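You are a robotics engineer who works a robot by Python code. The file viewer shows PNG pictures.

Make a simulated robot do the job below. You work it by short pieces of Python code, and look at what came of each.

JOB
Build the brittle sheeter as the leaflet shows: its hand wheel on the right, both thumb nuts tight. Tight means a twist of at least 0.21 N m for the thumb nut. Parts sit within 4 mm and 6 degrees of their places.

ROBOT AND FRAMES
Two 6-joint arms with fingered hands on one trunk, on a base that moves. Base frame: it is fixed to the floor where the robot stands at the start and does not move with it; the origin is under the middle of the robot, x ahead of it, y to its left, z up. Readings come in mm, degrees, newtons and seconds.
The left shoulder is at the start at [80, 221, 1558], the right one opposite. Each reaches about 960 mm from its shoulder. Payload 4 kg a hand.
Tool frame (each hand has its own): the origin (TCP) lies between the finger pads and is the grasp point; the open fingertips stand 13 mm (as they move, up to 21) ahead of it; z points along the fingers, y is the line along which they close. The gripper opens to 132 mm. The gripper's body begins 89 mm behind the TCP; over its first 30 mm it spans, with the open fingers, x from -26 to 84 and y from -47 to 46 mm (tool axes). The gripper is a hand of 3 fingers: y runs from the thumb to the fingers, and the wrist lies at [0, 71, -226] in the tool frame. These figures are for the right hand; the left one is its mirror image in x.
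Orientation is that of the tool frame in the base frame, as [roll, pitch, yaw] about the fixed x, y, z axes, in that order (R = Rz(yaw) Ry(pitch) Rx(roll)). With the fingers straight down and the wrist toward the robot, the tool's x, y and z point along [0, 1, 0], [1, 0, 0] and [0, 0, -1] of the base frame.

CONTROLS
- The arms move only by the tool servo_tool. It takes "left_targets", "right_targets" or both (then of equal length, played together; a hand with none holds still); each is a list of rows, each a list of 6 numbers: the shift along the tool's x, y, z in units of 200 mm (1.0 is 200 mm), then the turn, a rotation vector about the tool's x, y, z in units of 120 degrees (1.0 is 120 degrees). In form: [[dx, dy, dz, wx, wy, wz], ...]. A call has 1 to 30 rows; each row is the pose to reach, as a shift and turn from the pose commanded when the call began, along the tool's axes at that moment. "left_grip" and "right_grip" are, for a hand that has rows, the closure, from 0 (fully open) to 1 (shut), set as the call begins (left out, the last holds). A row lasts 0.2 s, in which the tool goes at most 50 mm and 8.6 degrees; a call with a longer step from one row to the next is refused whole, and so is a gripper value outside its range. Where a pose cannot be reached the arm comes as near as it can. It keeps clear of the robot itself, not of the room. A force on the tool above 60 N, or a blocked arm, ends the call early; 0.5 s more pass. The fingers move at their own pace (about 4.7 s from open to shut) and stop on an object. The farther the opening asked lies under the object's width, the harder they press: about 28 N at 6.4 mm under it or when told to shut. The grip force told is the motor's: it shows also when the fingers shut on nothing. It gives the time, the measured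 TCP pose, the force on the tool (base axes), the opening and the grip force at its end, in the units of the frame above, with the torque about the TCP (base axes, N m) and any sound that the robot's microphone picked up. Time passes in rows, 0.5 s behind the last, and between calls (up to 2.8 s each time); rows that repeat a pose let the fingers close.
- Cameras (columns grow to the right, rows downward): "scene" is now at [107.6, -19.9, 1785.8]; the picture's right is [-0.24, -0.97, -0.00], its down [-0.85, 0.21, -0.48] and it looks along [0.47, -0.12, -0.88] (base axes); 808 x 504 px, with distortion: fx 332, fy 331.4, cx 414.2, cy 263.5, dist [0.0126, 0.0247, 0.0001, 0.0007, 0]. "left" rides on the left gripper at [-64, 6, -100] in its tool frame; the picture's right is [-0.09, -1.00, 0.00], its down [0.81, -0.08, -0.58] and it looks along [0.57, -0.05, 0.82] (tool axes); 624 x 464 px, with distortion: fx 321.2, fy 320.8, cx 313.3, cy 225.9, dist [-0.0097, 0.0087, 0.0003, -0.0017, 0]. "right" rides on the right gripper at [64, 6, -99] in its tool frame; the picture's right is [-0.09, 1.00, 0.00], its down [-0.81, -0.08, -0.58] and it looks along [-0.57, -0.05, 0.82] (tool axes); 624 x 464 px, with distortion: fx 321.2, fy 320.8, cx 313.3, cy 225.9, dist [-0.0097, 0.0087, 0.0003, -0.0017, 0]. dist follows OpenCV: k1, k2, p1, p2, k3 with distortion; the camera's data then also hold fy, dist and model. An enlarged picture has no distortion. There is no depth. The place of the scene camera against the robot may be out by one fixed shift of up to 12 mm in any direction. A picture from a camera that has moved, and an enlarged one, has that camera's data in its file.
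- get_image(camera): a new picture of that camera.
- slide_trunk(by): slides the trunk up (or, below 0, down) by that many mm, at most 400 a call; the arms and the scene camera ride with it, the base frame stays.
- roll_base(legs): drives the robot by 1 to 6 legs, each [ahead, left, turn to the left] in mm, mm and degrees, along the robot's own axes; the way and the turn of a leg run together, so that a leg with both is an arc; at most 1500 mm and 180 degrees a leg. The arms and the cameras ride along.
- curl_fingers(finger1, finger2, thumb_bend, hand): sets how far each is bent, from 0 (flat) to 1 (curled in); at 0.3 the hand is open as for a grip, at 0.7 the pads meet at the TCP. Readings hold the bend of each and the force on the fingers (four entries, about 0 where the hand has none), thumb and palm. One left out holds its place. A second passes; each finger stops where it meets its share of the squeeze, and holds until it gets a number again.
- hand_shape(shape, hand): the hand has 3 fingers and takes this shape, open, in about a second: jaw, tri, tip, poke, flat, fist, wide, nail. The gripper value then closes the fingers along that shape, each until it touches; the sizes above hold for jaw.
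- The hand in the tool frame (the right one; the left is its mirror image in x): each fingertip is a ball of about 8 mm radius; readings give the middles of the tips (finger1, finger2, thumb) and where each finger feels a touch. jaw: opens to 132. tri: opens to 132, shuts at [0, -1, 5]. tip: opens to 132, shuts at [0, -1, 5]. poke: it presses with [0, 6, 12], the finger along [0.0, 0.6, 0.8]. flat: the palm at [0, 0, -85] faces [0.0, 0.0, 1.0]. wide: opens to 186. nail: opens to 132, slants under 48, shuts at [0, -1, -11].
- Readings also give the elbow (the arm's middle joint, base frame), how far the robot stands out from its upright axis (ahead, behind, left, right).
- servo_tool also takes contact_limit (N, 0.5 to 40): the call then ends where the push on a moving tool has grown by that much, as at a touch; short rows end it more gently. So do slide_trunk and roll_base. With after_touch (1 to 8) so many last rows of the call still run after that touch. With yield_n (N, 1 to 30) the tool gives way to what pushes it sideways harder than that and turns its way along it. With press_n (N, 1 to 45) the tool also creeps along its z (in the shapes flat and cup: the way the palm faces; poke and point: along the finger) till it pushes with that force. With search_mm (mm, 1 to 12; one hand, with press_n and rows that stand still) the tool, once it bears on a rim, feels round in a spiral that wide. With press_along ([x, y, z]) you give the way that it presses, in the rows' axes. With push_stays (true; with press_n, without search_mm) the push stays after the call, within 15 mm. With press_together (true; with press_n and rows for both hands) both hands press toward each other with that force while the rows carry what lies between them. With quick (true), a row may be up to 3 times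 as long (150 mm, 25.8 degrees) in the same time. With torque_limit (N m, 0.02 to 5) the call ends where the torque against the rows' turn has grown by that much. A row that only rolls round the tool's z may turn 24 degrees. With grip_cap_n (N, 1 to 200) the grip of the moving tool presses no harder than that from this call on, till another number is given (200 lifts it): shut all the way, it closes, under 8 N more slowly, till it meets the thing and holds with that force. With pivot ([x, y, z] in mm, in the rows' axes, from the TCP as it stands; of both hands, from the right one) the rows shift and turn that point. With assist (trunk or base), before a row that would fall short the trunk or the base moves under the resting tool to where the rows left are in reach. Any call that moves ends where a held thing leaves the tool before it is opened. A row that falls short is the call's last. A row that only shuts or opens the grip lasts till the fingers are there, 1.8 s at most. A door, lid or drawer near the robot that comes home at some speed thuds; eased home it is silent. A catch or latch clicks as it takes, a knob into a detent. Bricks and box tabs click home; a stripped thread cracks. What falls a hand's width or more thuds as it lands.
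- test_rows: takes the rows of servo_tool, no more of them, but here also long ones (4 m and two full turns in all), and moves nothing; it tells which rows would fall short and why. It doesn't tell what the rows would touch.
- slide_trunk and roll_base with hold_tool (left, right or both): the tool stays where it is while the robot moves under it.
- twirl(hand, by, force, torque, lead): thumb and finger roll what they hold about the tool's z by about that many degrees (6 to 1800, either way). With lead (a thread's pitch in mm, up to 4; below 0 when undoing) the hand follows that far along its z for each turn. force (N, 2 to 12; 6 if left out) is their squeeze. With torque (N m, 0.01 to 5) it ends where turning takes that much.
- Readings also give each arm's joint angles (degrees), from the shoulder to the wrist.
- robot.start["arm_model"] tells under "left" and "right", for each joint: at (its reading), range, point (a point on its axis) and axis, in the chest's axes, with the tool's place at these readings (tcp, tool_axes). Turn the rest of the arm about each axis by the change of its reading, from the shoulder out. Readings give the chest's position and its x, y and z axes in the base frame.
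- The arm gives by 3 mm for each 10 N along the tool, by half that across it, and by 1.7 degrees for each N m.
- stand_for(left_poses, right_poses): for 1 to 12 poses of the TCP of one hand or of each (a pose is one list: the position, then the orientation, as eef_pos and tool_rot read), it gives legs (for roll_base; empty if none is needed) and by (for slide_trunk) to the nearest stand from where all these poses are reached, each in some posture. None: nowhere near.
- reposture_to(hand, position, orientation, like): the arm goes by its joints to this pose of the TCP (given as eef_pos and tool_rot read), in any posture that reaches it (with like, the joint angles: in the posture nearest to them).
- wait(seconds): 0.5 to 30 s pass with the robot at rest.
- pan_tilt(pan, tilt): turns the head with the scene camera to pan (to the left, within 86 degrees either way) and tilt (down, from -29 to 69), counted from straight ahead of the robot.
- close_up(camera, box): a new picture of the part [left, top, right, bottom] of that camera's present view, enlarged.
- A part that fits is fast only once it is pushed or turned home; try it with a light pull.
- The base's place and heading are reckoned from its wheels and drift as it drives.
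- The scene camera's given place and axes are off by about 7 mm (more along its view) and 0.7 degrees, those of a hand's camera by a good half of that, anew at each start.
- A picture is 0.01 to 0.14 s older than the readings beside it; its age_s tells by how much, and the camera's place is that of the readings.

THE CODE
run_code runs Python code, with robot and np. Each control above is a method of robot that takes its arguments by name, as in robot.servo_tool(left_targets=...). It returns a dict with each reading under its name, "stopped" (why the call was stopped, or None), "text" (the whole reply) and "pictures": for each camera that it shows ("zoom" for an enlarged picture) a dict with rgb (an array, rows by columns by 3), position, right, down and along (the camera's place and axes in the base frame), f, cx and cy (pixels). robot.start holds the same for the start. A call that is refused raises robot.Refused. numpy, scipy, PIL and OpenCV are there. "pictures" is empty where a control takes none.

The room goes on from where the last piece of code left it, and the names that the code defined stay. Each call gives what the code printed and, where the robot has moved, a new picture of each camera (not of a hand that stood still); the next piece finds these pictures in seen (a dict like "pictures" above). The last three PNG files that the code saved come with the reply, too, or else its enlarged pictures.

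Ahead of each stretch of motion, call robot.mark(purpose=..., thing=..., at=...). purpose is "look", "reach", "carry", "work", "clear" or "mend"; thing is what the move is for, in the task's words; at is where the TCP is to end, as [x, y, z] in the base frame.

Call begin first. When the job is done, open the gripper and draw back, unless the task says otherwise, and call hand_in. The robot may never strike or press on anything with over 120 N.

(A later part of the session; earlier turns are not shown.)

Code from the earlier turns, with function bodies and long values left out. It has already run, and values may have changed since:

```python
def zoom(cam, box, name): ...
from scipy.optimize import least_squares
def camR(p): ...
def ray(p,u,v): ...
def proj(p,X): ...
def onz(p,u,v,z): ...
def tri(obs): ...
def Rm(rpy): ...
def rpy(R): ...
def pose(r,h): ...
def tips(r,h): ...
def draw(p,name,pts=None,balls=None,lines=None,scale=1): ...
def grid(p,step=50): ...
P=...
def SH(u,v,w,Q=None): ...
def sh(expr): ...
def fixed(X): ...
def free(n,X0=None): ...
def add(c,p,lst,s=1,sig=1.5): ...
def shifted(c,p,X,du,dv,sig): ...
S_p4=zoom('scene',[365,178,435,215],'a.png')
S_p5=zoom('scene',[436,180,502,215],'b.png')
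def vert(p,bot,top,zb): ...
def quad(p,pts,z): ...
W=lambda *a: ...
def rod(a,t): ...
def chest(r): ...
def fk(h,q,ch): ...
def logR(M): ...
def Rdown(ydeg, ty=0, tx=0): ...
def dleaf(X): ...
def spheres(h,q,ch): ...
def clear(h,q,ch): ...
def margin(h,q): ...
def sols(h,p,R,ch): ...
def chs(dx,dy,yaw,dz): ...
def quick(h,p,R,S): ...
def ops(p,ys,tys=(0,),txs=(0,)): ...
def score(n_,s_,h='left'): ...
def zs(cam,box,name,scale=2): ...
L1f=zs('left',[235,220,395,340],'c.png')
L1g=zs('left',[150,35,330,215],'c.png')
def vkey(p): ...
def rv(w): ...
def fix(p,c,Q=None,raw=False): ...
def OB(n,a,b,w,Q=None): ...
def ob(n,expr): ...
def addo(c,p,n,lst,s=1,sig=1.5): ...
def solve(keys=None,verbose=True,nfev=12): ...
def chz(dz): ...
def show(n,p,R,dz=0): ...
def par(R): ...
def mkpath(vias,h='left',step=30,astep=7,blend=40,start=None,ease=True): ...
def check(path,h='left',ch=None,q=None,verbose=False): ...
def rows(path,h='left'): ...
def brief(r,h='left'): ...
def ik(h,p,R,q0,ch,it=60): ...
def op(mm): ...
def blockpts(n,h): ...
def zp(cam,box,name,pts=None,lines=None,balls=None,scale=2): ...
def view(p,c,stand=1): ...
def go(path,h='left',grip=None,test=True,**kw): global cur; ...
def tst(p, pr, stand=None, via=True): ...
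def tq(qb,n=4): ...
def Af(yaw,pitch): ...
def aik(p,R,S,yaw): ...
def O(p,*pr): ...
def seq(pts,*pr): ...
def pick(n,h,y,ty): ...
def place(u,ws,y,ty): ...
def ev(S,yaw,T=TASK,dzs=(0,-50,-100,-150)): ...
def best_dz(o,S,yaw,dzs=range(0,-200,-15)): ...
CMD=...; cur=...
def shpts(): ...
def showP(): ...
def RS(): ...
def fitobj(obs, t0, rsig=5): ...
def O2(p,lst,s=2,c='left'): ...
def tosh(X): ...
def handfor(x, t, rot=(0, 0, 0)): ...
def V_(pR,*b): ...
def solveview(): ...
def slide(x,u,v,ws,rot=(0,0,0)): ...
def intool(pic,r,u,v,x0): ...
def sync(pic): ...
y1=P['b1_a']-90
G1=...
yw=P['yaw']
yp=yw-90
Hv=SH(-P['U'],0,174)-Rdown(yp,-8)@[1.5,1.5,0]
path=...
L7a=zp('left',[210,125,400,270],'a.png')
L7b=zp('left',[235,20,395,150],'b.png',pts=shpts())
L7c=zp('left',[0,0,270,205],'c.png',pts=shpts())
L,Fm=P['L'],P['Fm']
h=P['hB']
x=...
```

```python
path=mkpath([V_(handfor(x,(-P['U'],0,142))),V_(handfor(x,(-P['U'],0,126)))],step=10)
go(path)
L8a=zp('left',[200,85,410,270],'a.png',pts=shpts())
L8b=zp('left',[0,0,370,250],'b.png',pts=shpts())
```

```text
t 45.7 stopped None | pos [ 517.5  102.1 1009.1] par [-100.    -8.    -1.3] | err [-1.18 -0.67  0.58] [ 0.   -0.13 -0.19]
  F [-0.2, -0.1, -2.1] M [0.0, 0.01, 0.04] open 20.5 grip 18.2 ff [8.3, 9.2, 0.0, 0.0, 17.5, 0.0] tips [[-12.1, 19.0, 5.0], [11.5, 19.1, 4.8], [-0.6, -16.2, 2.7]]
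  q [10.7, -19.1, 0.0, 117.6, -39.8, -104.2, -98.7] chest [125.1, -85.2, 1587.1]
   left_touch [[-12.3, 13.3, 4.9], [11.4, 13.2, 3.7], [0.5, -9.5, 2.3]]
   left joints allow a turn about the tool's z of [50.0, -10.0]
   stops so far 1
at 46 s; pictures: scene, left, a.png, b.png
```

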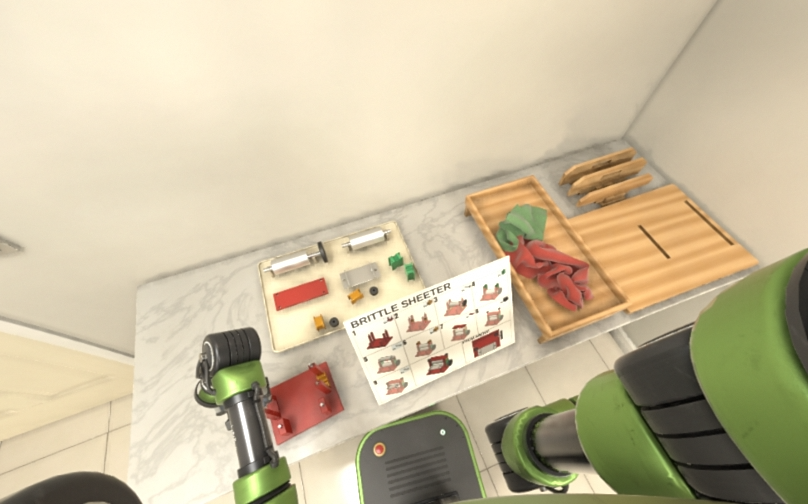

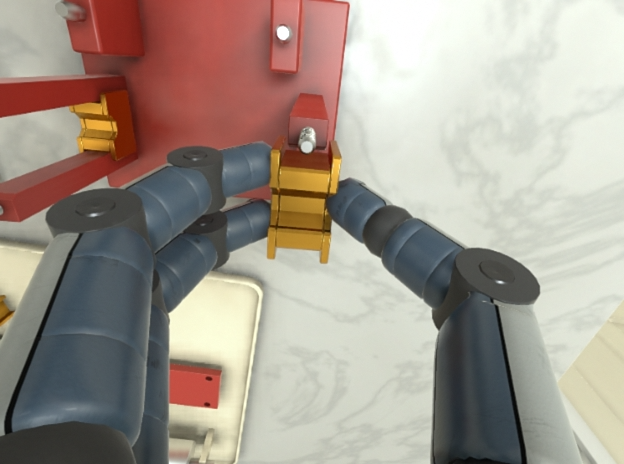

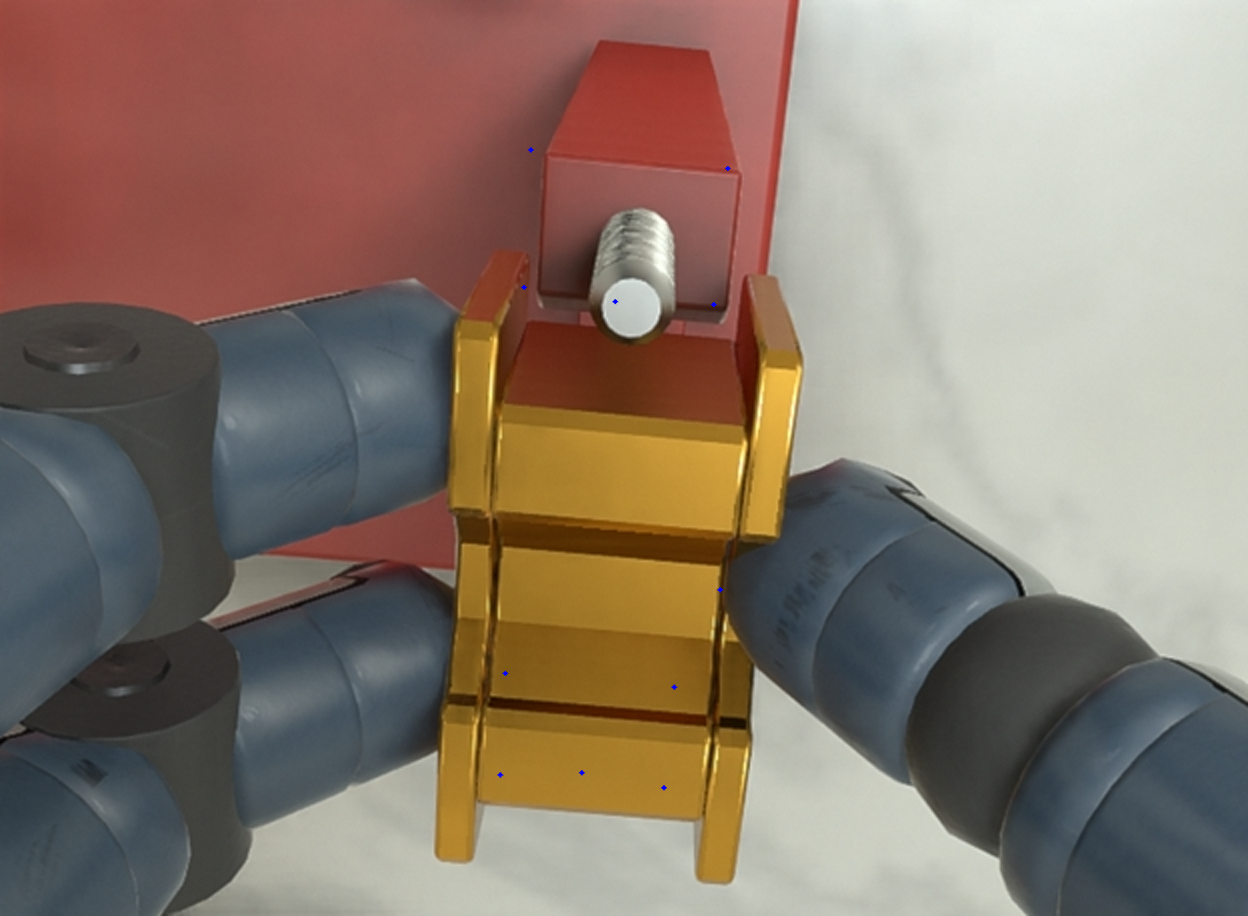

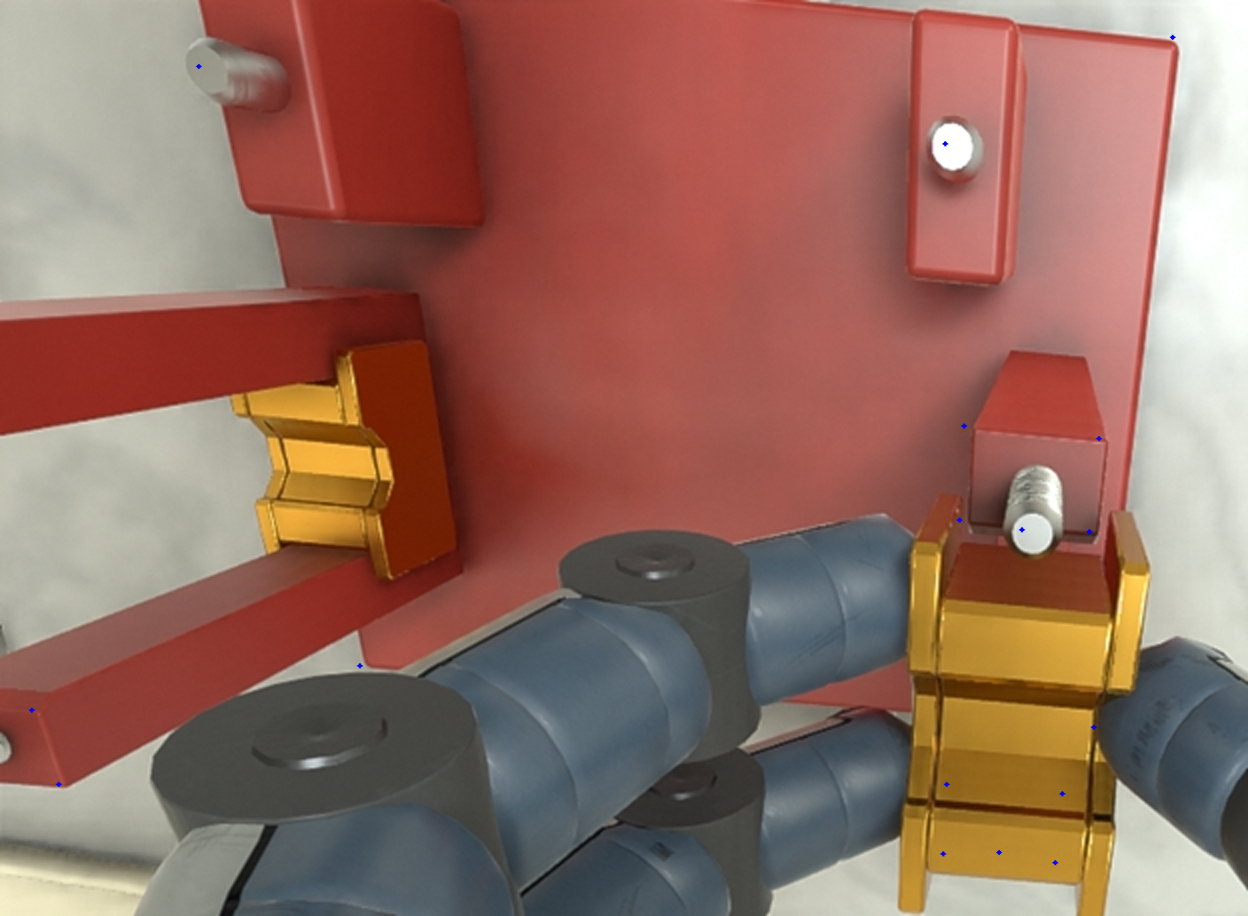

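```python
addo('left',L8a,None,[('-U,-Vp,Hs',631,308),('-U+pw,-Vo,H',545,153),('-U-pw,-Vo,H',741,172),('-U+pw,-Vc,H',538,292),('-U-pw,-Vc,H',728,309),('-U+pw,-Vo,hb',599,40),('-U-pw,-Vo,hb',710,50)],2,1)
addo('left',L8b,None,[('-Us,Vs,Hsp',953,146),('Us,Vs,Hsp',207,70),('U-pw,-Vo,hb',419,294),('U-pw,Vo,hb',463,573),('U-pw,Vo,H',66,786),('U-pw,Vc,H',40,712)],2,1)
solveview()
x=fitobj(O2(L8a,[((Fm,-L,h),476,329),((-Fm,-L,h),780,358),((Fm,L,h),454,862),((-Fm,L,h),714,883),((Fm,-L,0),511,251),((-Fm,-L,0),761,276)]),[-68,0,126])
if abs(x[0]+P['U'])<0.7 and abs(x[1])<1.2:
    ws=[125,123,121,118.5,116,112]+list(np.arange(107,34,-5))+[33,31,29.5]
    go(slide(x,-P['U'],-0.1,ws),contact_limit=5)
    if not cur['stopped']:
        robot.mark(purpose='clear',thing='second lower bearing block',at=SH(-P['U'],0,170).round(0).tolist())
        go([CMD['left']]*2,grip=op(34))
```

```text
x0=507.70 y0=32.10 z0=863.43 yaw=-9.56 U=67.92 pw=7.87 Vi=15.90 hs=19.93 H=123.46 Hp=132.74 Hs=145.60 left_t0=1.94 left_r0=0.13 left_t1=4.95 left_r1=0.31 left_t2=0.31 left_r2=0.09 tt=3.30
view v11 [-0.42 -1.11 -0.2   0.    0.03 -0.  ]
res [[0.2, -0.7], [-0.1, 0.7], [0.3, 0.4], [-0.3, -0.2], [-0.5, -0.1], [-0.0, -0.1], [-0.2, 0.3], [-0.1, 0.1], [-0.2, -0.5], [0.3, -0.3], [0.5, -0.6], [0.2, 0.4], [-0.1, 0.4]]
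obj [-67.92  -0.64 125.95   0.39   0.12  -0.24] sd [0.13 0.16 0.31 0.3  0.32 0.18] res [-0.5  0.1  0.6 -0.  -0.2 -0.2  0.1 -0.2 -0.   0.4  0.1 -0.1]
t 50.9 stopped None | pos [516.6 103.2 912.1] par [-99.5  -8.2  -1.2] | err [-2.38  0.7  -0.14] [ 0.19 -0.32  0.12]
  F [-2.0, -2.8, -0.9] M [0.0, 0.03, 0.0] open 20.2 grip 18.6 ff [9.8, 8.6, 0.0, 0.0, 16.0, 0.0] tips [[-12.1, 19.0, 5.0], [11.5, 19.1, 4.8], [-0.6, -16.2, 2.7]]
  q [11.0, -17.3, 0.0, 99.8, -38.4, -92.0, -88.5] chest [125.6, -87.9, 1588.4]
   left_touch [[-12.5, 13.2, 5.3], [11.6, 12.4, 3.6], [0.0, -9.5, 4.4]]
   left joints allow a turn about the tool's z of [50.0, -40.0]
   stops so far 1
t 52.5 stopped None | pos [519.6 102.2 911. ] par [-99.5  -8.1  -1.2] | err [ 1.33 -0.51 -1.2 ] [ 0.12 -0.32  0.08]
  F [0.0, 0.2, -0.1] M [0.02, 0.02, 0.02] open 34.6 grip 0.1 ff [0.0, 0.1, 0.1, 0.0, 0.1, 0.1] tips [[-12.0, 25.4, 4.7], [12.2, 24.3, 5.0], [0.0, -26.2, 4.2]]
  q [11.1, -17.3, 0.0, 99.9, -38.4, -91.9, -88.5] chest [124.8, -85.9, 1587.3]
   left_mean force [-0.33, -0.48, -0.13]
   right_mean force [-0.07, 0.05, -0.09]
   left joints allow a turn about the tool's z of [50.0, -40.0]
   stops so far 1
at 52 s; pictures: scene, left
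```

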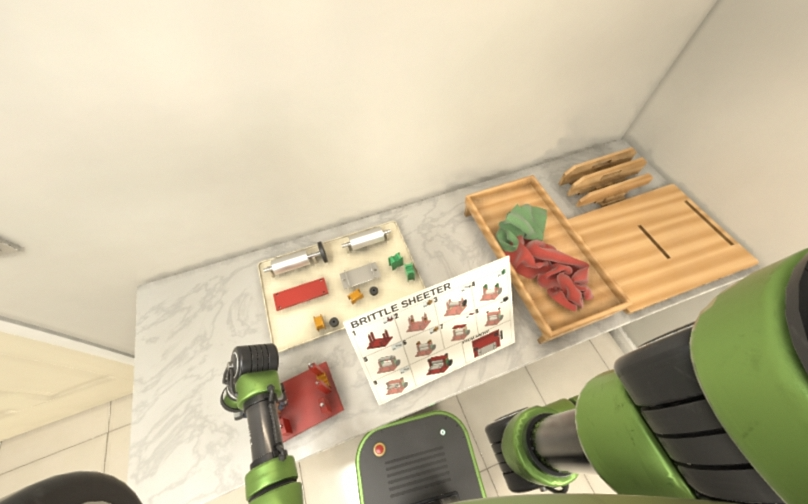

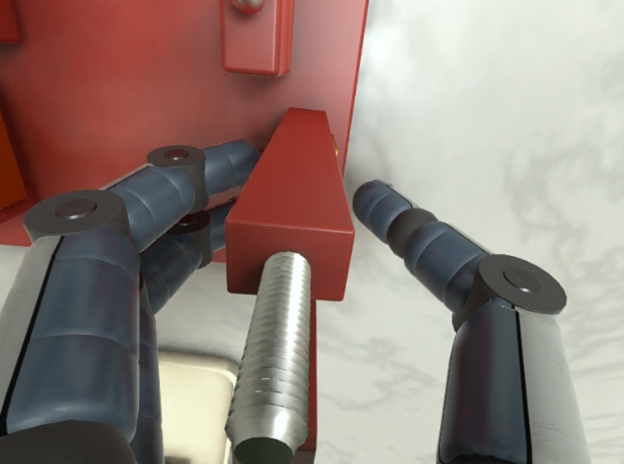

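```python
def rays(p,c,pts,s=1):
    q=fix(p,c); return [ray(q,(u+.5)/s-.5,(v+.5)/s-.5) for u,v in pts]
def cyl_res(C,ax,Rr,sil,rims):
    out=[]
    for o,d in sil:
        n=np.cross(d,ax); out.append(abs((o-C)@n)/np.linalg.norm(n)-Rr)
    for a,r_,rr in rims:
        for o,d in rr:
            E=C+a*ax; X=o+d*((E-o)@ax)/(d@ax); rad=X-E; nr=np.linalg.norm(rad); tan=np.cross(ax,rad/nr); n=np.cross(d,tan); n/=np.linalg.norm(n)
            out.append((nr-r_)*abs(n@rad/nr))
    return out
def axv(hd,pitch=0): return np.array([np.cos(np.radians(hd))*np.cos(np.radians(pitch)),np.sin(np.radians(hd))*np.cos(np.radians(pitch)),np.sin(np.radians(pitch))])
s1=rays(S_p4,'scene',[(170,152),(520,157),(170,315),(520,320)])+rays(L1f,'left',[(222,440),(355,808),(470,360),(577,745)],2)
n1=rays(L1f,'left',[(216,412),(310,482),(420,452),(468,360),(410,305)],2); f1=rays(L1f,'left',[(450,861),(540,829),(390,848)],2)
s2=rays(S_p5,'scene',[(200,146),(580,152),(200,320),(570,326)])+rays(L1g,'left',[(385,285),(565,775),(628,220),(770,725)],2)
n2=rays(L1g,'left',[(383,272),(480,272),(590,243),(625,214),(570,211)],2); f2=rays(L1g,'left',[(620,805),(700,789),(755,757)],2)
def res(x): return cyl_res(x[:3],axv(x[3]),x[8],s1,[(x[9],x[8],n1),(-x[9],x[8],f1)])+cyl_res(x[4:7],axv(x[7]),x[8],s2,[(x[9],x[8],n2),(-x[9],x[8],f2)])
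r=least_squares(res,[874,-121,907,-105,810,-364,907,-105,24,55]); print(r.x,r.fun.round(1))
RC1,RH1,RC2,RH2,RR,RL=r.x[:3],r.x[3],r.x[4:7],r.x[7],r.x[8],r.x[9]
p4=fix(S_p4,'scene'); print([round((onz(p4,*q,RC1[2])-RC1)@axv(RH1),1) for q in [(64,231),(157,233),(526,239),(667,241),(714,241)]])
print('shaft r',[abs((o-RC2)@np.cross(d,axv(RH2)))/np.linalg.norm(np.cross(d,axv(RH2))) for o,d in rays(L1g,'left',[(412,78),(485,63),(469,248),(536,235)],2)])
```

```text
[ 875.02 -128.01  905.19 -105.21  811.98 -365.67  902.31 -105.09   23.92   52.81] [-0.5 -0.4  0.4  0.2 -0.3  0.4 -0.2 -0.5  0.4 -1.2 -0.3 -0.5  0.6  0.8  1.5  0.7  0.4  0.2 -0.3 -0.1 -0.9 -0.3  0.4 -0.1  3.1 -3.1 -1.8  3.   4.6 -0.7 -0.7
 -0.6]
[np.float64(-84.9), np.float64(-57.0), np.float64(53.5), np.float64(95.7), np.float64(109.7)]
shaft r [np.float64(5.890614557092313), np.float64(7.297427547971186), np.float64(6.038452192176192), np.float64(6.698636862165735)]
at 52 s; pictures: none, as the robot has not moved
```

```python
TH=np.linspace(0,2*np.pi,721)
def circ(E,ax,r_):
    a=np.cross(ax,[0.01,0.02,1] if abs(ax[2])<0.9 else [1,0,0]); a/=np.linalg.norm(a); b=np.cross(ax,a); return E+r_*(np.outer(np.cos(TH),a)+np.outer(np.sin(TH),b))
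def rimd(X,o,d):
    v=X-o; v=v-np.outer(v@d,d); i=np.argmin((v**2).sum(1))%720; n=np.cross(d,X[i+1]-X[i]); return v[i]@n/np.linalg.norm(n)
def cyl_res(C,ax,Rr,sil,rims):
    out=[]
    for o,d in sil:
        n=np.cross(d,ax); out.append(abs((o-C)@n)/np.linalg.norm(n)-Rr)
    for a,r_,rr in rims:
        X=circ(C+a*ax,ax,r_); out+=[rimd(X,o,d) for o,d in rr]
    return out
n1+=rays(S_p4,'scene',[(526,240)]); f1+=rays(S_p4,'scene',[(155,235)]); n2+=rays(S_p5,'scene',[(594,235)]); f2+=rays(S_p5,'scene',[(200,235)])
def res(x): return cyl_res(x[:3],axv(x[3]),x[8],s1,[(x[9],x[8]-.3,n1),(-x[9],x[8]-.3,f1)])+cyl_res(x[4:7],axv(x[7]),x[8],s2,[(x[9],x[8]-.3,n2),(-x[9],x[8]-.3,f2)])
r=least_squares(res,[874,-126,905,-105,811,-365,904,-105,24,55]); print(r.x,r.fun.round(1))
RC1,RH1,RC2,RH2,RR,RL=r.x[:3],r.x[3],r.x[4:7],r.x[7],r.x[8],r.x[9]
yr=RH1-90; R_=Rdown(yr,0,7); GR=RC1+17*axv(RH1)-R_@[0,-0.7,-1]
p,R=CMD['left']; pr=par(R)
path=mkpath([(p+[0,0,132],pr,22),([640,40,1050],(-130,-4,0),70),(GR+[-25,8,95],(yr+6,0,7),50),(GR+[-4,1,48],(yr,0,7))],step=34); q=check(path,verbose=True)
check(mkpath([(GR,(yr,0,7))],start=path[-1],step=15),q=q,verbose=True)
print(robot.test_rows(left_targets=rows(path+[(GR,R_)]))['text'])
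```

```text
[ 875.48 -127.05  904.7  -105.28  810.15 -368.53  904.06 -105.31   23.91   54.25] [-0.3 -0.1  0.3  0.  -0.2  0.4 -0.1 -0.4 -0.5  0.4 -0.5  0.1 -0.3  0.4  0.  -0.7 -0.2  0.6 -0.1 -0.   0.2  0.1 -0.3 -0.2 -0.4 -0.5  0.  -0.  -0.3  0.1 -0.5
  0.  -0.3 -0.2 -0.1  0.4]
0 [519. 103. 925.] [-100.   -8.   -1.] [ 11. -17. 102. -38. -94. -90.] e=0.0 cl=138
1 [519. 103. 952.] [-100.   -8.   -1.] [ 11. -18. 107. -39. -98. -93.] e=0.0 cl=143
2 [519. 103. 985.] [-100.   -8.   -1.] [  11.  -18.  113.  -39. -102.  -96.] e=0.0 cl=154
3 [ 519.  103. 1018.] [-100.   -8.   -1.] [  11.  -18.  118.  -40. -106. -100.] e=0.0 cl=170
4 [ 531.   96. 1044.] [-103.   -8.   -1.] [   9.  -16.  121.  -41. -108. -104.] e=0.0 cl=180
5 [ 558.   82. 1046.] [-110.   -7.   -1.] [   7.  -13.  119.  -41. -105. -108.] e=0.0 cl=170
6 [ 585.   68. 1047.] [-116.   -6.   -1.] [   6.  -10.  117.  -41. -102. -111.] e=0.0 cl=162
7 [ 612.   54. 1048.] [-123.   -5.   -0.] [   4.   -8.  114.  -40.  -98. -115.] e=0.0 cl=155
8 [ 637.   37. 1046.] [-130.   -4.    0.] [   3.   -5.  112.  -39.  -93. -118.] e=0.0 cl=147
9 [ 662.   20. 1043.] [-136.   -4.    1.] [   2.   -3.  108.  -38.  -89. -122.] e=0.0 cl=138
10 [ 686.    1. 1038.] [-143.   -3.    2.] [   1.   -0.  105.  -36.  -84. -125.] e=0.0 cl=129
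11 [ 709.  -19. 1033.] [-150.   -3.    2.] [  -0.    2.  101.  -35.  -79. -128.] e=0.0 cl=120
12 [ 733.  -39. 1027.] [-157.   -2.    3.] [  -1.    5.   96.  -33.  -73. -132.] e=0.0 cl=115
13 [ 756.  -59. 1021.] [-163.   -2.    4.] [  -1.    8.   92.  -31.  -68. -136.] e=0.0 cl=108
14 [ 779.  -79. 1015.] [-170.   -1.    5.] [  -2.   11.   87.  -28.  -62. -141.] e=0.0 cl=105
15 [ 803.  -99. 1009.] [-177.   -1.    6.] [  -2.   14.   81.  -24.  -56. -146.] e=0.1 cl=104
16 [ 826. -118. 1002.] [176.  -0.   6.] [  -1.   18.   75.  -20.  -50. -153.] e=0.1 cl=105
17 [ 849. -135.  986.] [170.  -0.   7.] [  -1.   22.   66.  -15.  -43. -160.] e=0.2 cl=106
18 [ 861. -141.  964.] [166.   0.   7.] [  -0.   25.   57.  -12.  -36. -164.] e=0.1 cl=109
19 [ 866. -142.  952.] [165.   0.   7.] [   0.   27.   52.  -10.  -33. -166.] e=0.0 cl=111
rows 20 ik_err 0.2 leaflet 104 limit 5.7 maxdq 9
0 [ 867. -142.  946.] [165.   0.   7.] [   0.   27.   50.  -11.  -31. -166.] e=0.0 cl=111
1 [ 868. -143.  935.] [165.   0.   7.] [   0.   29.   46.  -11.  -28. -165.] e=0.0 cl=111
2 [ 869. -143.  921.] [165.   0.   7.] [   0.   31.   40.  -13.  -25. -163.] e=0.1 cl=112
3 [ 870. -143.  909.] [165.   0.   7.] [   0.   33.   34.  -15.  -21. -161.] e=0.1 cl=114
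4 [ 870. -143.  904.] [165.   0.   7.] [   0.   34.   30.  -17.  -19. -159.] e=0.1 cl=116
rows 5 ik_err 0.1 leaflet 111 limit 6.1 maxdq 6
every row is in reach
left fingertips at the last pose, as now bent (base frame): [[851.0, -125.0, 896.0], [844.0, -148.0, 896.0], [896.0, -149.0, 904.0]]
at 52 s; pictures: scene
```

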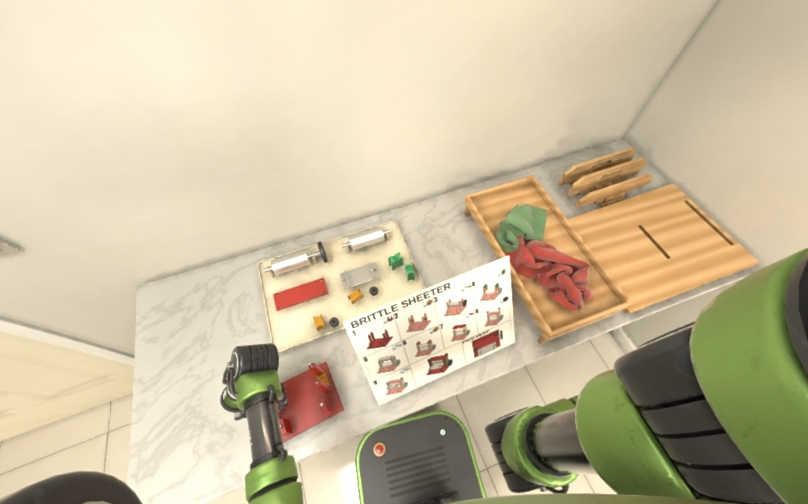

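```python
path=mkpath([(p+[0,0,132],pr,22),([640,40,1050],(-130,-4,0),70),(GR+[-12,4,95],(yr+3,0,7),50),(GR,(yr,0,7))],step=32); check(path)
robot.mark(purpose='reach',thing='roller with the hand wheel',at=GR.round(0).tolist())
go(path,grip=op(72))
def rollpts(C,ax,n=24): return list(circ(C+RL*ax,ax,RR)[::720//n])+list(circ(C-RL*ax,ax,RR)[::720//n])
L9a=zp('left',[100,0,520,330],'a.png',pts=rollpts(RC1,axv(RH1)),balls=tips(cur,'left'))
S9=zp('scene',[245,350,355,450],'b.png',pts=shpts(),scale=1.5)
```

```text
rows 22 ik_err 0.1 leaflet 107 limit 6.6 maxdq 11
t 58.1 stopped None | pos [ 871.6 -142.5  904.8] par [165.   -0.1   7.2] | err [1.15 0.8  1.17] [ 0.04 -0.22  0.28]
  F [-0.1, 0.1, -1.0] M [0.02, -0.01, 0.05] open 71.4 grip 0.0 ff [0.0, 0.0, 0.1, 0.1, 0.0, 0.0] tips [[-11.7, 44.1, 4.4], [11.8, 44.1, 5.1], [0.2, -44.8, 4.6]]
  q [0.4, 32.2, 0.0, 34.5, -16.3, -20.5, -159.6] chest [128.2, -86.6, 1588.5]
   left joints allow a turn about the tool's z of [0.0, 0.0]
   stops so far 1
at 58 s; pictures: scene, left, a.png, b.png
```

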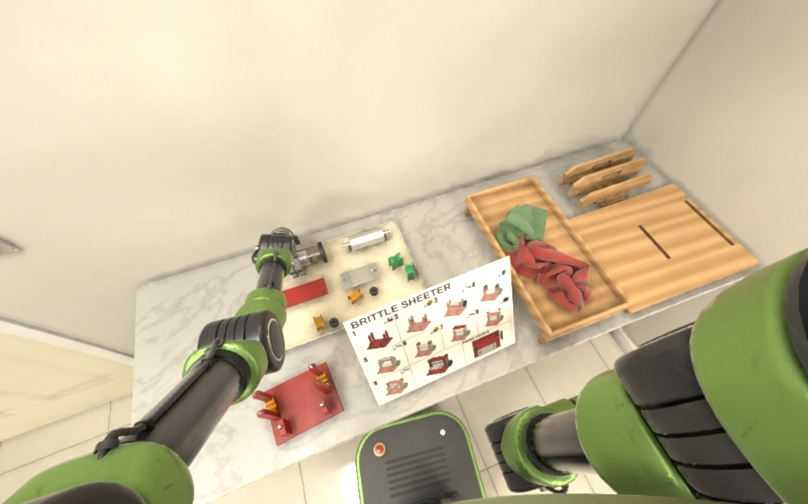

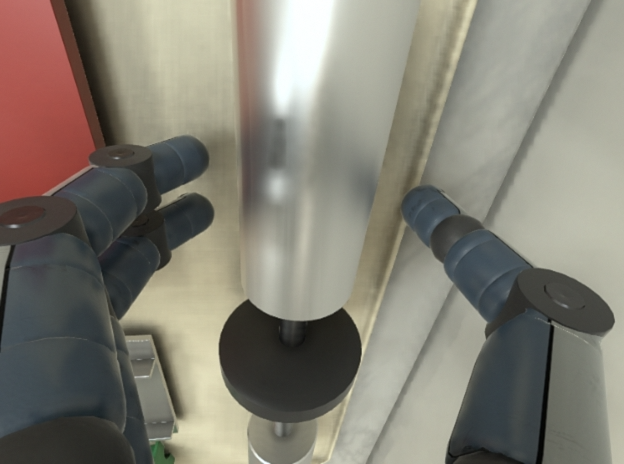

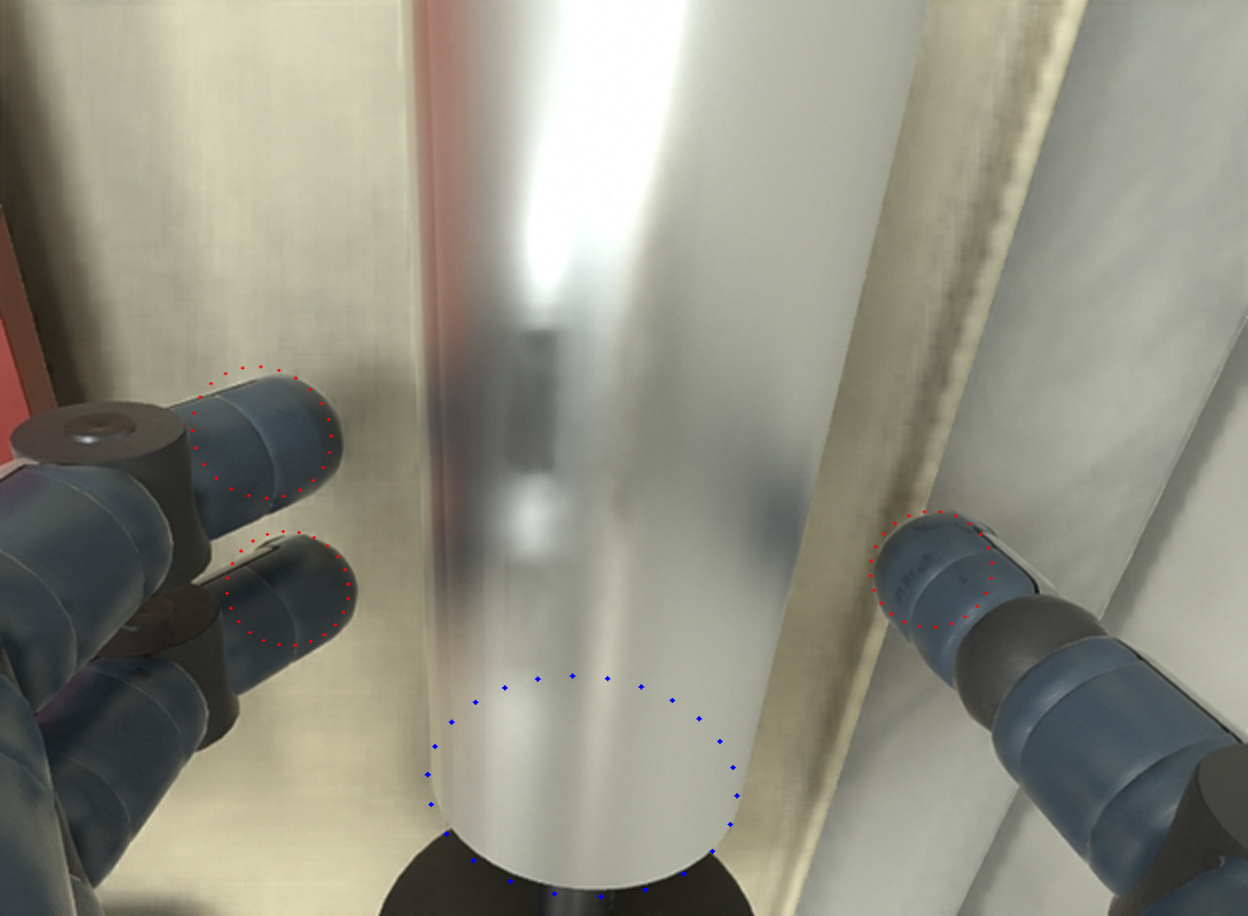

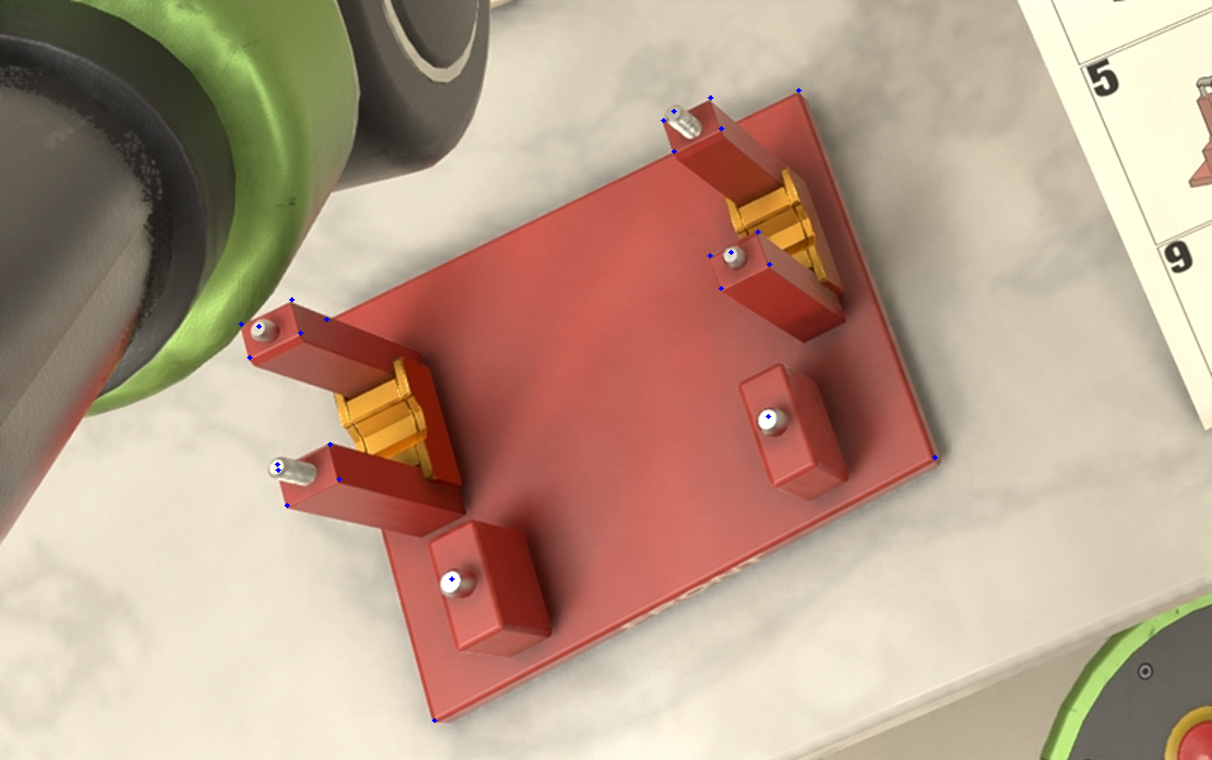

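```python
go([CMD['left']]*4,grip=1,grip_cap_n=200)
robot.mark(purpose='carry',thing='roller with the hand wheel',at=SH(17,0,46).round(0).tolist())
p,R=CMD['left']; pr=par(R)
path=mkpath([(p+[0,0,35],pr)],step=14)
go(path);
```

```text
t 60.2 stopped None | pos [ 871.9 -142.2  903.2] par [165.    0.    7.1] | err [ 0.88  0.7  -1.01] [-0.04 -0.03  0.19]
  F [2.1, -0.3, -0.5] M [-0.02, 0.01, 0.02] open 42.7 grip 28.4 ff [14.1, 13.1, 0.0, 0.1, 28.4, 0.1] tips [[-12.1, 29.2, 4.6], [11.5, 30.2, 4.8], [-0.1, -28.0, 3.2]]
  q [0.5, 32.2, 0.0, 34.4, -16.3, -20.3, -159.6] chest [129.1, -87.6, 1587.3]
   left_mean force [0.27, -0.24, -0.14]
   left_touch [[-11.7, 24.3, 4.6], [11.5, 25.5, 4.4], [-0.2, -23.3, 2.2]]
   right_mean force [0.04, 0.09, -0.03]
   left joints allow a turn about the tool's z of [0.0, 0.0]
   stops so far 1
t 61.6 stopped None | pos [ 871.2 -142.4  940.2] par [165.   -0.1   7.1] | err [-0.09  0.29  1.29] [ 0.07 -0.05  0.13]
  F [-0.2, 0.3, -6.5] M [0.03, 0.0, -0.01] open 42.1 grip 27.5 ff [14.6, 13.1, 0.1, 0.0, 26.8, 0.0] tips [[-12.1, 29.2, 4.6], [11.5, 30.2, 4.8], [-0.1, -28.0, 3.2]]
  q [0.4, 27.2, 0.0, 49.5, -11.3, -30.2, -165.1] chest [129.2, -87.5, 1587.3]
   left_touch [[-10.8, 25.4, 3.9], [11.8, 24.6, 3.5], [-1.0, -22.9, 1.9]]
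   left joints allow a turn about the tool's z of [0.0, -60.0]
   stops so far 1
at 62 s; pictures: scene, left
```

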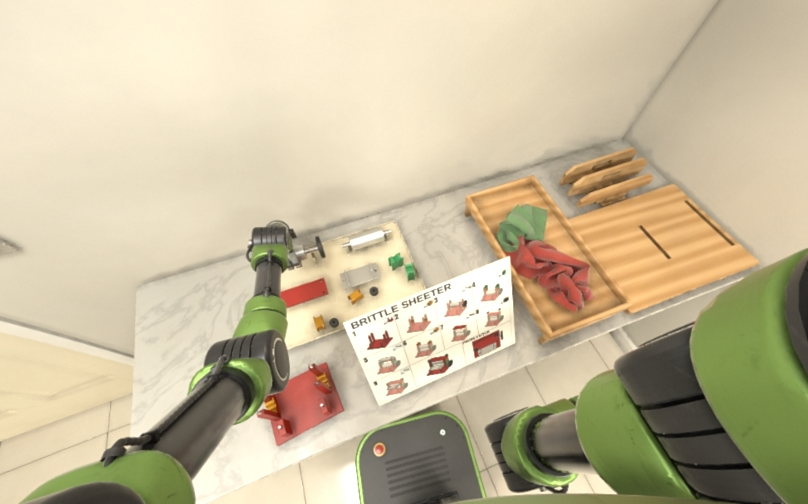

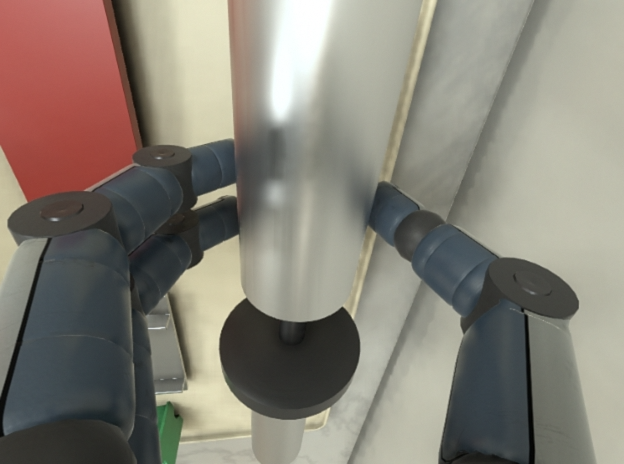

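```python
L10a=zp('left',[180,240,420,425],'a.png')
L10b=zp('left',[150,0,500,260],'b.png')
```

```text
at 62 s; pictures: a.png, b.png
```

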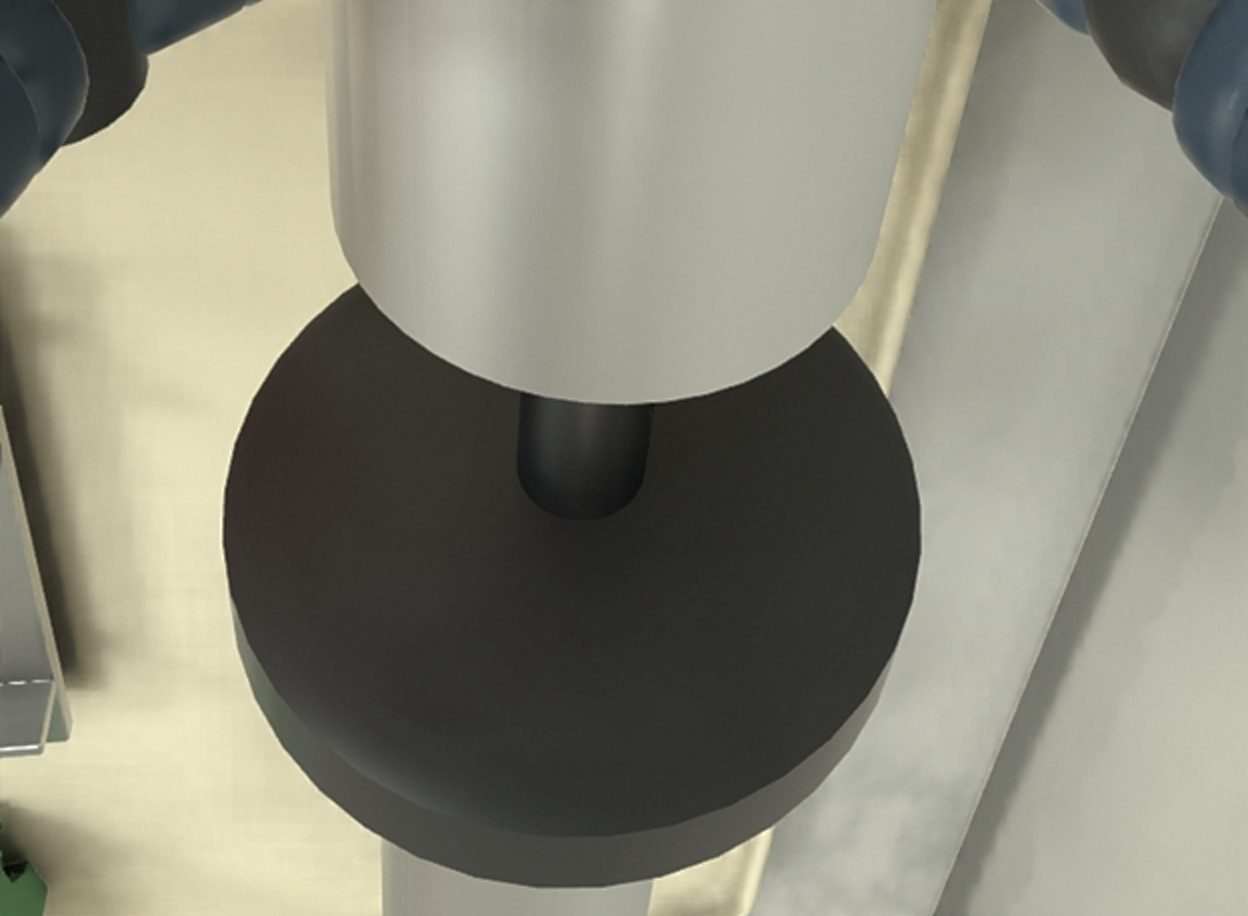

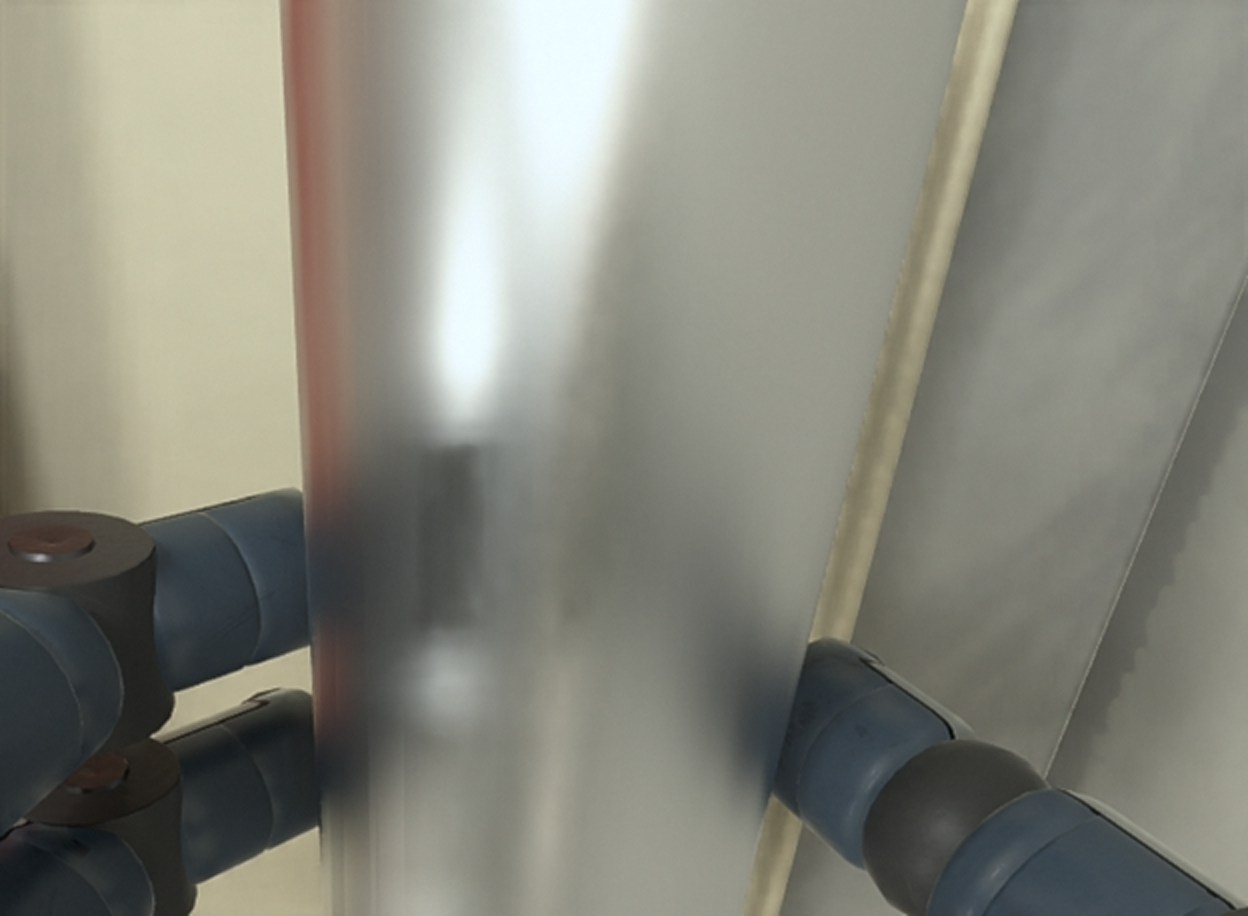

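```python
def fitroll(sil,rim,C0,hd0,Rr=24.0):
    def res(x): return cyl_res(x[:3],axv(x[3],x[4]),Rr,sil,[(54.2,Rr,rim)])
    r=least_squares(res,np.r_[C0,hd0,0]); print('roller',r.x,r.fun.round(2)); return r.x[:3],axv(*r.x[3:])
SILa=[(326,10),(330,170),(936,10),(884,210)]; RIMa=[(359,283),(430,352),(521,392),(620,404),(730,386),(832,327)]; SILb=[(279,5),(301,480),(965,5),(808,640)]
C,ax=fitroll(rays(L10a,'left',SILa,2)+rays(L10b,'left',SILb,2),rays(L10a,'left',RIMa,2),RC1+[0,0,35],RH1)
p,R=pose(cur,'left'); Ct=R.T@(C-p); axt=R.T@ax; print('in tool',Ct,axt*57.3)
def rollhand(u,v,w,tx=0,sgn=1):
    R0=Rdown(P['yaw']+180,0,tx); a=R0@axt; b=RS()[:,0]; R=rv(np.degrees(np.cross(a,b)))@R0
    return SH(u,v,w)-R@Ct,R
pc,Rc=CMD['left']
path=mkpath([(pc+[-40,10,60],(166,0,5),50),V_(rollhand(0,110,185),60),V_(rollhand(0,0,178),18),V_(rollhand(0,0,78))],step=30); q=check(path,verbose=True)
print([tosh(p_+R_@Ct).round(0).tolist() for p_,R_ in path[-9:]])
print(robot.test_rows(left_targets=rows(path+[rollhand(0,0,44)]))['text'])
```

```text
roller [ 874.97 -128.13  940.37 -104.98   -1.74] [-0.24  0.07  0.13 -0.08 -0.03  0.12  0.   -0.04  0.07  0.06  0.04 -0.06 -0.12  0.06]
in tool [-14.76   0.03  -0.15] [57.28  0.18  1.63]
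0 [ 865. -141.  949.] [165.  -0.   7.] [   0.   26.   53.  -11.  -33. -166.] e=0.2 cl=109
1 [ 852. -138.  968.] [165.  -0.   6.] [   0.   23.   62.  -10.  -39. -167.] e=0.0 cl=107
2 [ 834. -131.  988.] [166.   0.   5.] [  -0.   19.   71.   -9.  -45. -167.] e=0.0 cl=107
3 [ 811. -120. 1002.] [166.   0.   5.] [   0.   15.   79.   -8.  -50. -168.] e=0.0 cl=109
4 [ 787. -106. 1009.] [167.   0.   4.] [   1.   11.   86.   -8.  -54. -168.] e=0.0 cl=112
5 [ 763.  -91. 1015.] [167.   1.   3.] [   1.    7.   92.   -7.  -56. -169.] e=0.0 cl=116
6 [ 739.  -77. 1020.] [168.   1.   3.] [   2.    3.   98.   -7.  -58. -169.] e=0.0 cl=123
7 [ 715.  -62. 1026.] [168.   1.   2.] [   3.   -1.  103.   -6.  -61. -170.] e=0.0 cl=130
8 [ 691.  -47. 1031.] [169.   1.   2.] [   4.   -5.  108.   -5.  -62. -171.] e=0.0 cl=140
9 [ 666.  -33. 1037.] [170.   1.   1.] [   5.   -8.  113.   -5.  -64. -171.] e=0.0 cl=150
10 [ 642.  -19. 1042.] [170.   1.   1.] [   6.  -12.  118.   -4.  -65. -172.] e=0.0 cl=147
11 [ 616.   -7. 1045.] [170.   2.   0.] [   6.  -16.  122.   -4.  -65. -172.] e=0.8 cl=143
12 [ 588.    2. 1046.] [171.   2.   0.] [   7.  -21.  125.   -4.  -64. -172.] e=0.8 cl=141
13 [ 560.    8. 1045.] [171.   2.  -0.] [   6.  -26.  128.   -4.  -63. -172.] e=0.0 cl=140
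14 [ 532.   13. 1043.] [171.   2.  -0.] [   5.  -30.  131.   -5.  -61. -170.] e=0.0 cl=141
15 [ 507.   17. 1033.] [171.   2.  -0.] [   4.  -35.  131.   -6.  -57. -168.] e=0.0 cl=140
16 [ 505.   18. 1005.] [171.   2.  -0.] [   4.  -35.  127.   -6.  -52. -168.] e=0.0 cl=136
17 [505.  18. 976.] [171.   2.  -0.] [   4.  -34.  122.   -7.  -48. -167.] e=0.0 cl=133
18 [505.  18. 953.] [171.   2.  -0.] [   4.  -34.  117.   -7.  -44. -166.] e=0.0 cl=131
19 [505.  18. 942.] [171.   2.  -0.] [   4.  -33.  115.   -7.  -42. -166.] e=0.0 cl=130
rows 20 ik_err 0.8 leaflet 107 limit 0.0 maxdq 9
[[6.0, 113.0, 181.0], [2.0, 84.0, 182.0], [0.0, 56.0, 182.0], [-0.0, 27.0, 180.0], [-0.0, 2.0, 170.0], [0.0, 0.0, 141.0], [0.0, 0.0, 113.0], [0.0, 0.0, 90.0], [0.0, 0.0, 78.0]]
every row is in reach
left fingertips at the last pose, as now bent (base frame): [[479.0, 35.0, 903.0], [474.0, 12.0, 903.0], [533.0, 14.0, 905.0]]
at 62 s; pictures: scene
```

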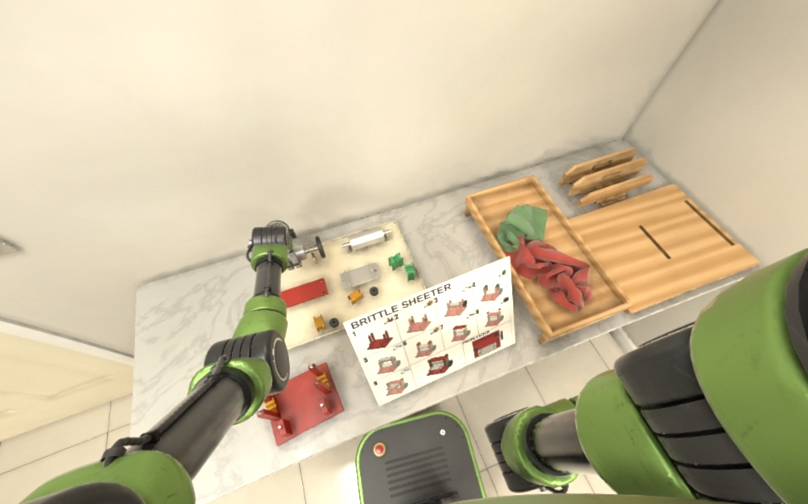

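```python
v1=V_(rollhand(0,110,185),60); v1=(v1[0],v1[1]+[3,0,0],60)
path=mkpath([(pc+[-40,10,60],(166,0,5),50),v1,V_(rollhand(0,0,178),18),V_(rollhand(0,0,76))],step=30); check(path)
go(path)
p,R=pose(cur,'left')
L11a=zp('left',[170,250,440,464],'a.png',pts=shpts())
L11b=zp('left',[60,0,560,330],'b.png',pts=shpts())
S11=zp('scene',[255,345,365,445],'c.png',pts=shpts()+rollpts(p+R@Ct,R@axt),scale=1.5)
```

```text
rows 20 ik_err 0.0 leaflet 107 limit 2.5 maxdq 9
t 67.0 stopped None | pos [504.5  20.3 941.1] par [170.8   1.6   0. ] | err [-0.83  2.77  1.4 ] [ 0.03 -0.01  0.18]
  F [0.2, 0.4, -7.1] M [0.04, -0.02, -0.01] open 42.7 grip 28.1 ff [13.6, 14.3, 0.0, 0.1, 27.6, 0.0] tips [[-12.1, 29.2, 4.6], [12.6, 29.5, 4.6], [-0.1, -28.0, 3.2]]
  q [5.1, -33.4, 0.0, 115.0, -6.3, -41.8, -167.6] chest [125.9, -85.9, 1587.9]
   left_touch [[-11.1, 24.7, 4.3], [12.1, 23.5, 4.1], [0.1, -23.1, 1.6]]
   left joints allow a turn about the tool's z of [0.0, -110.0]
   stops so far 1
at 67 s; pictures: scene, left, a.png, b.png, c.png
```

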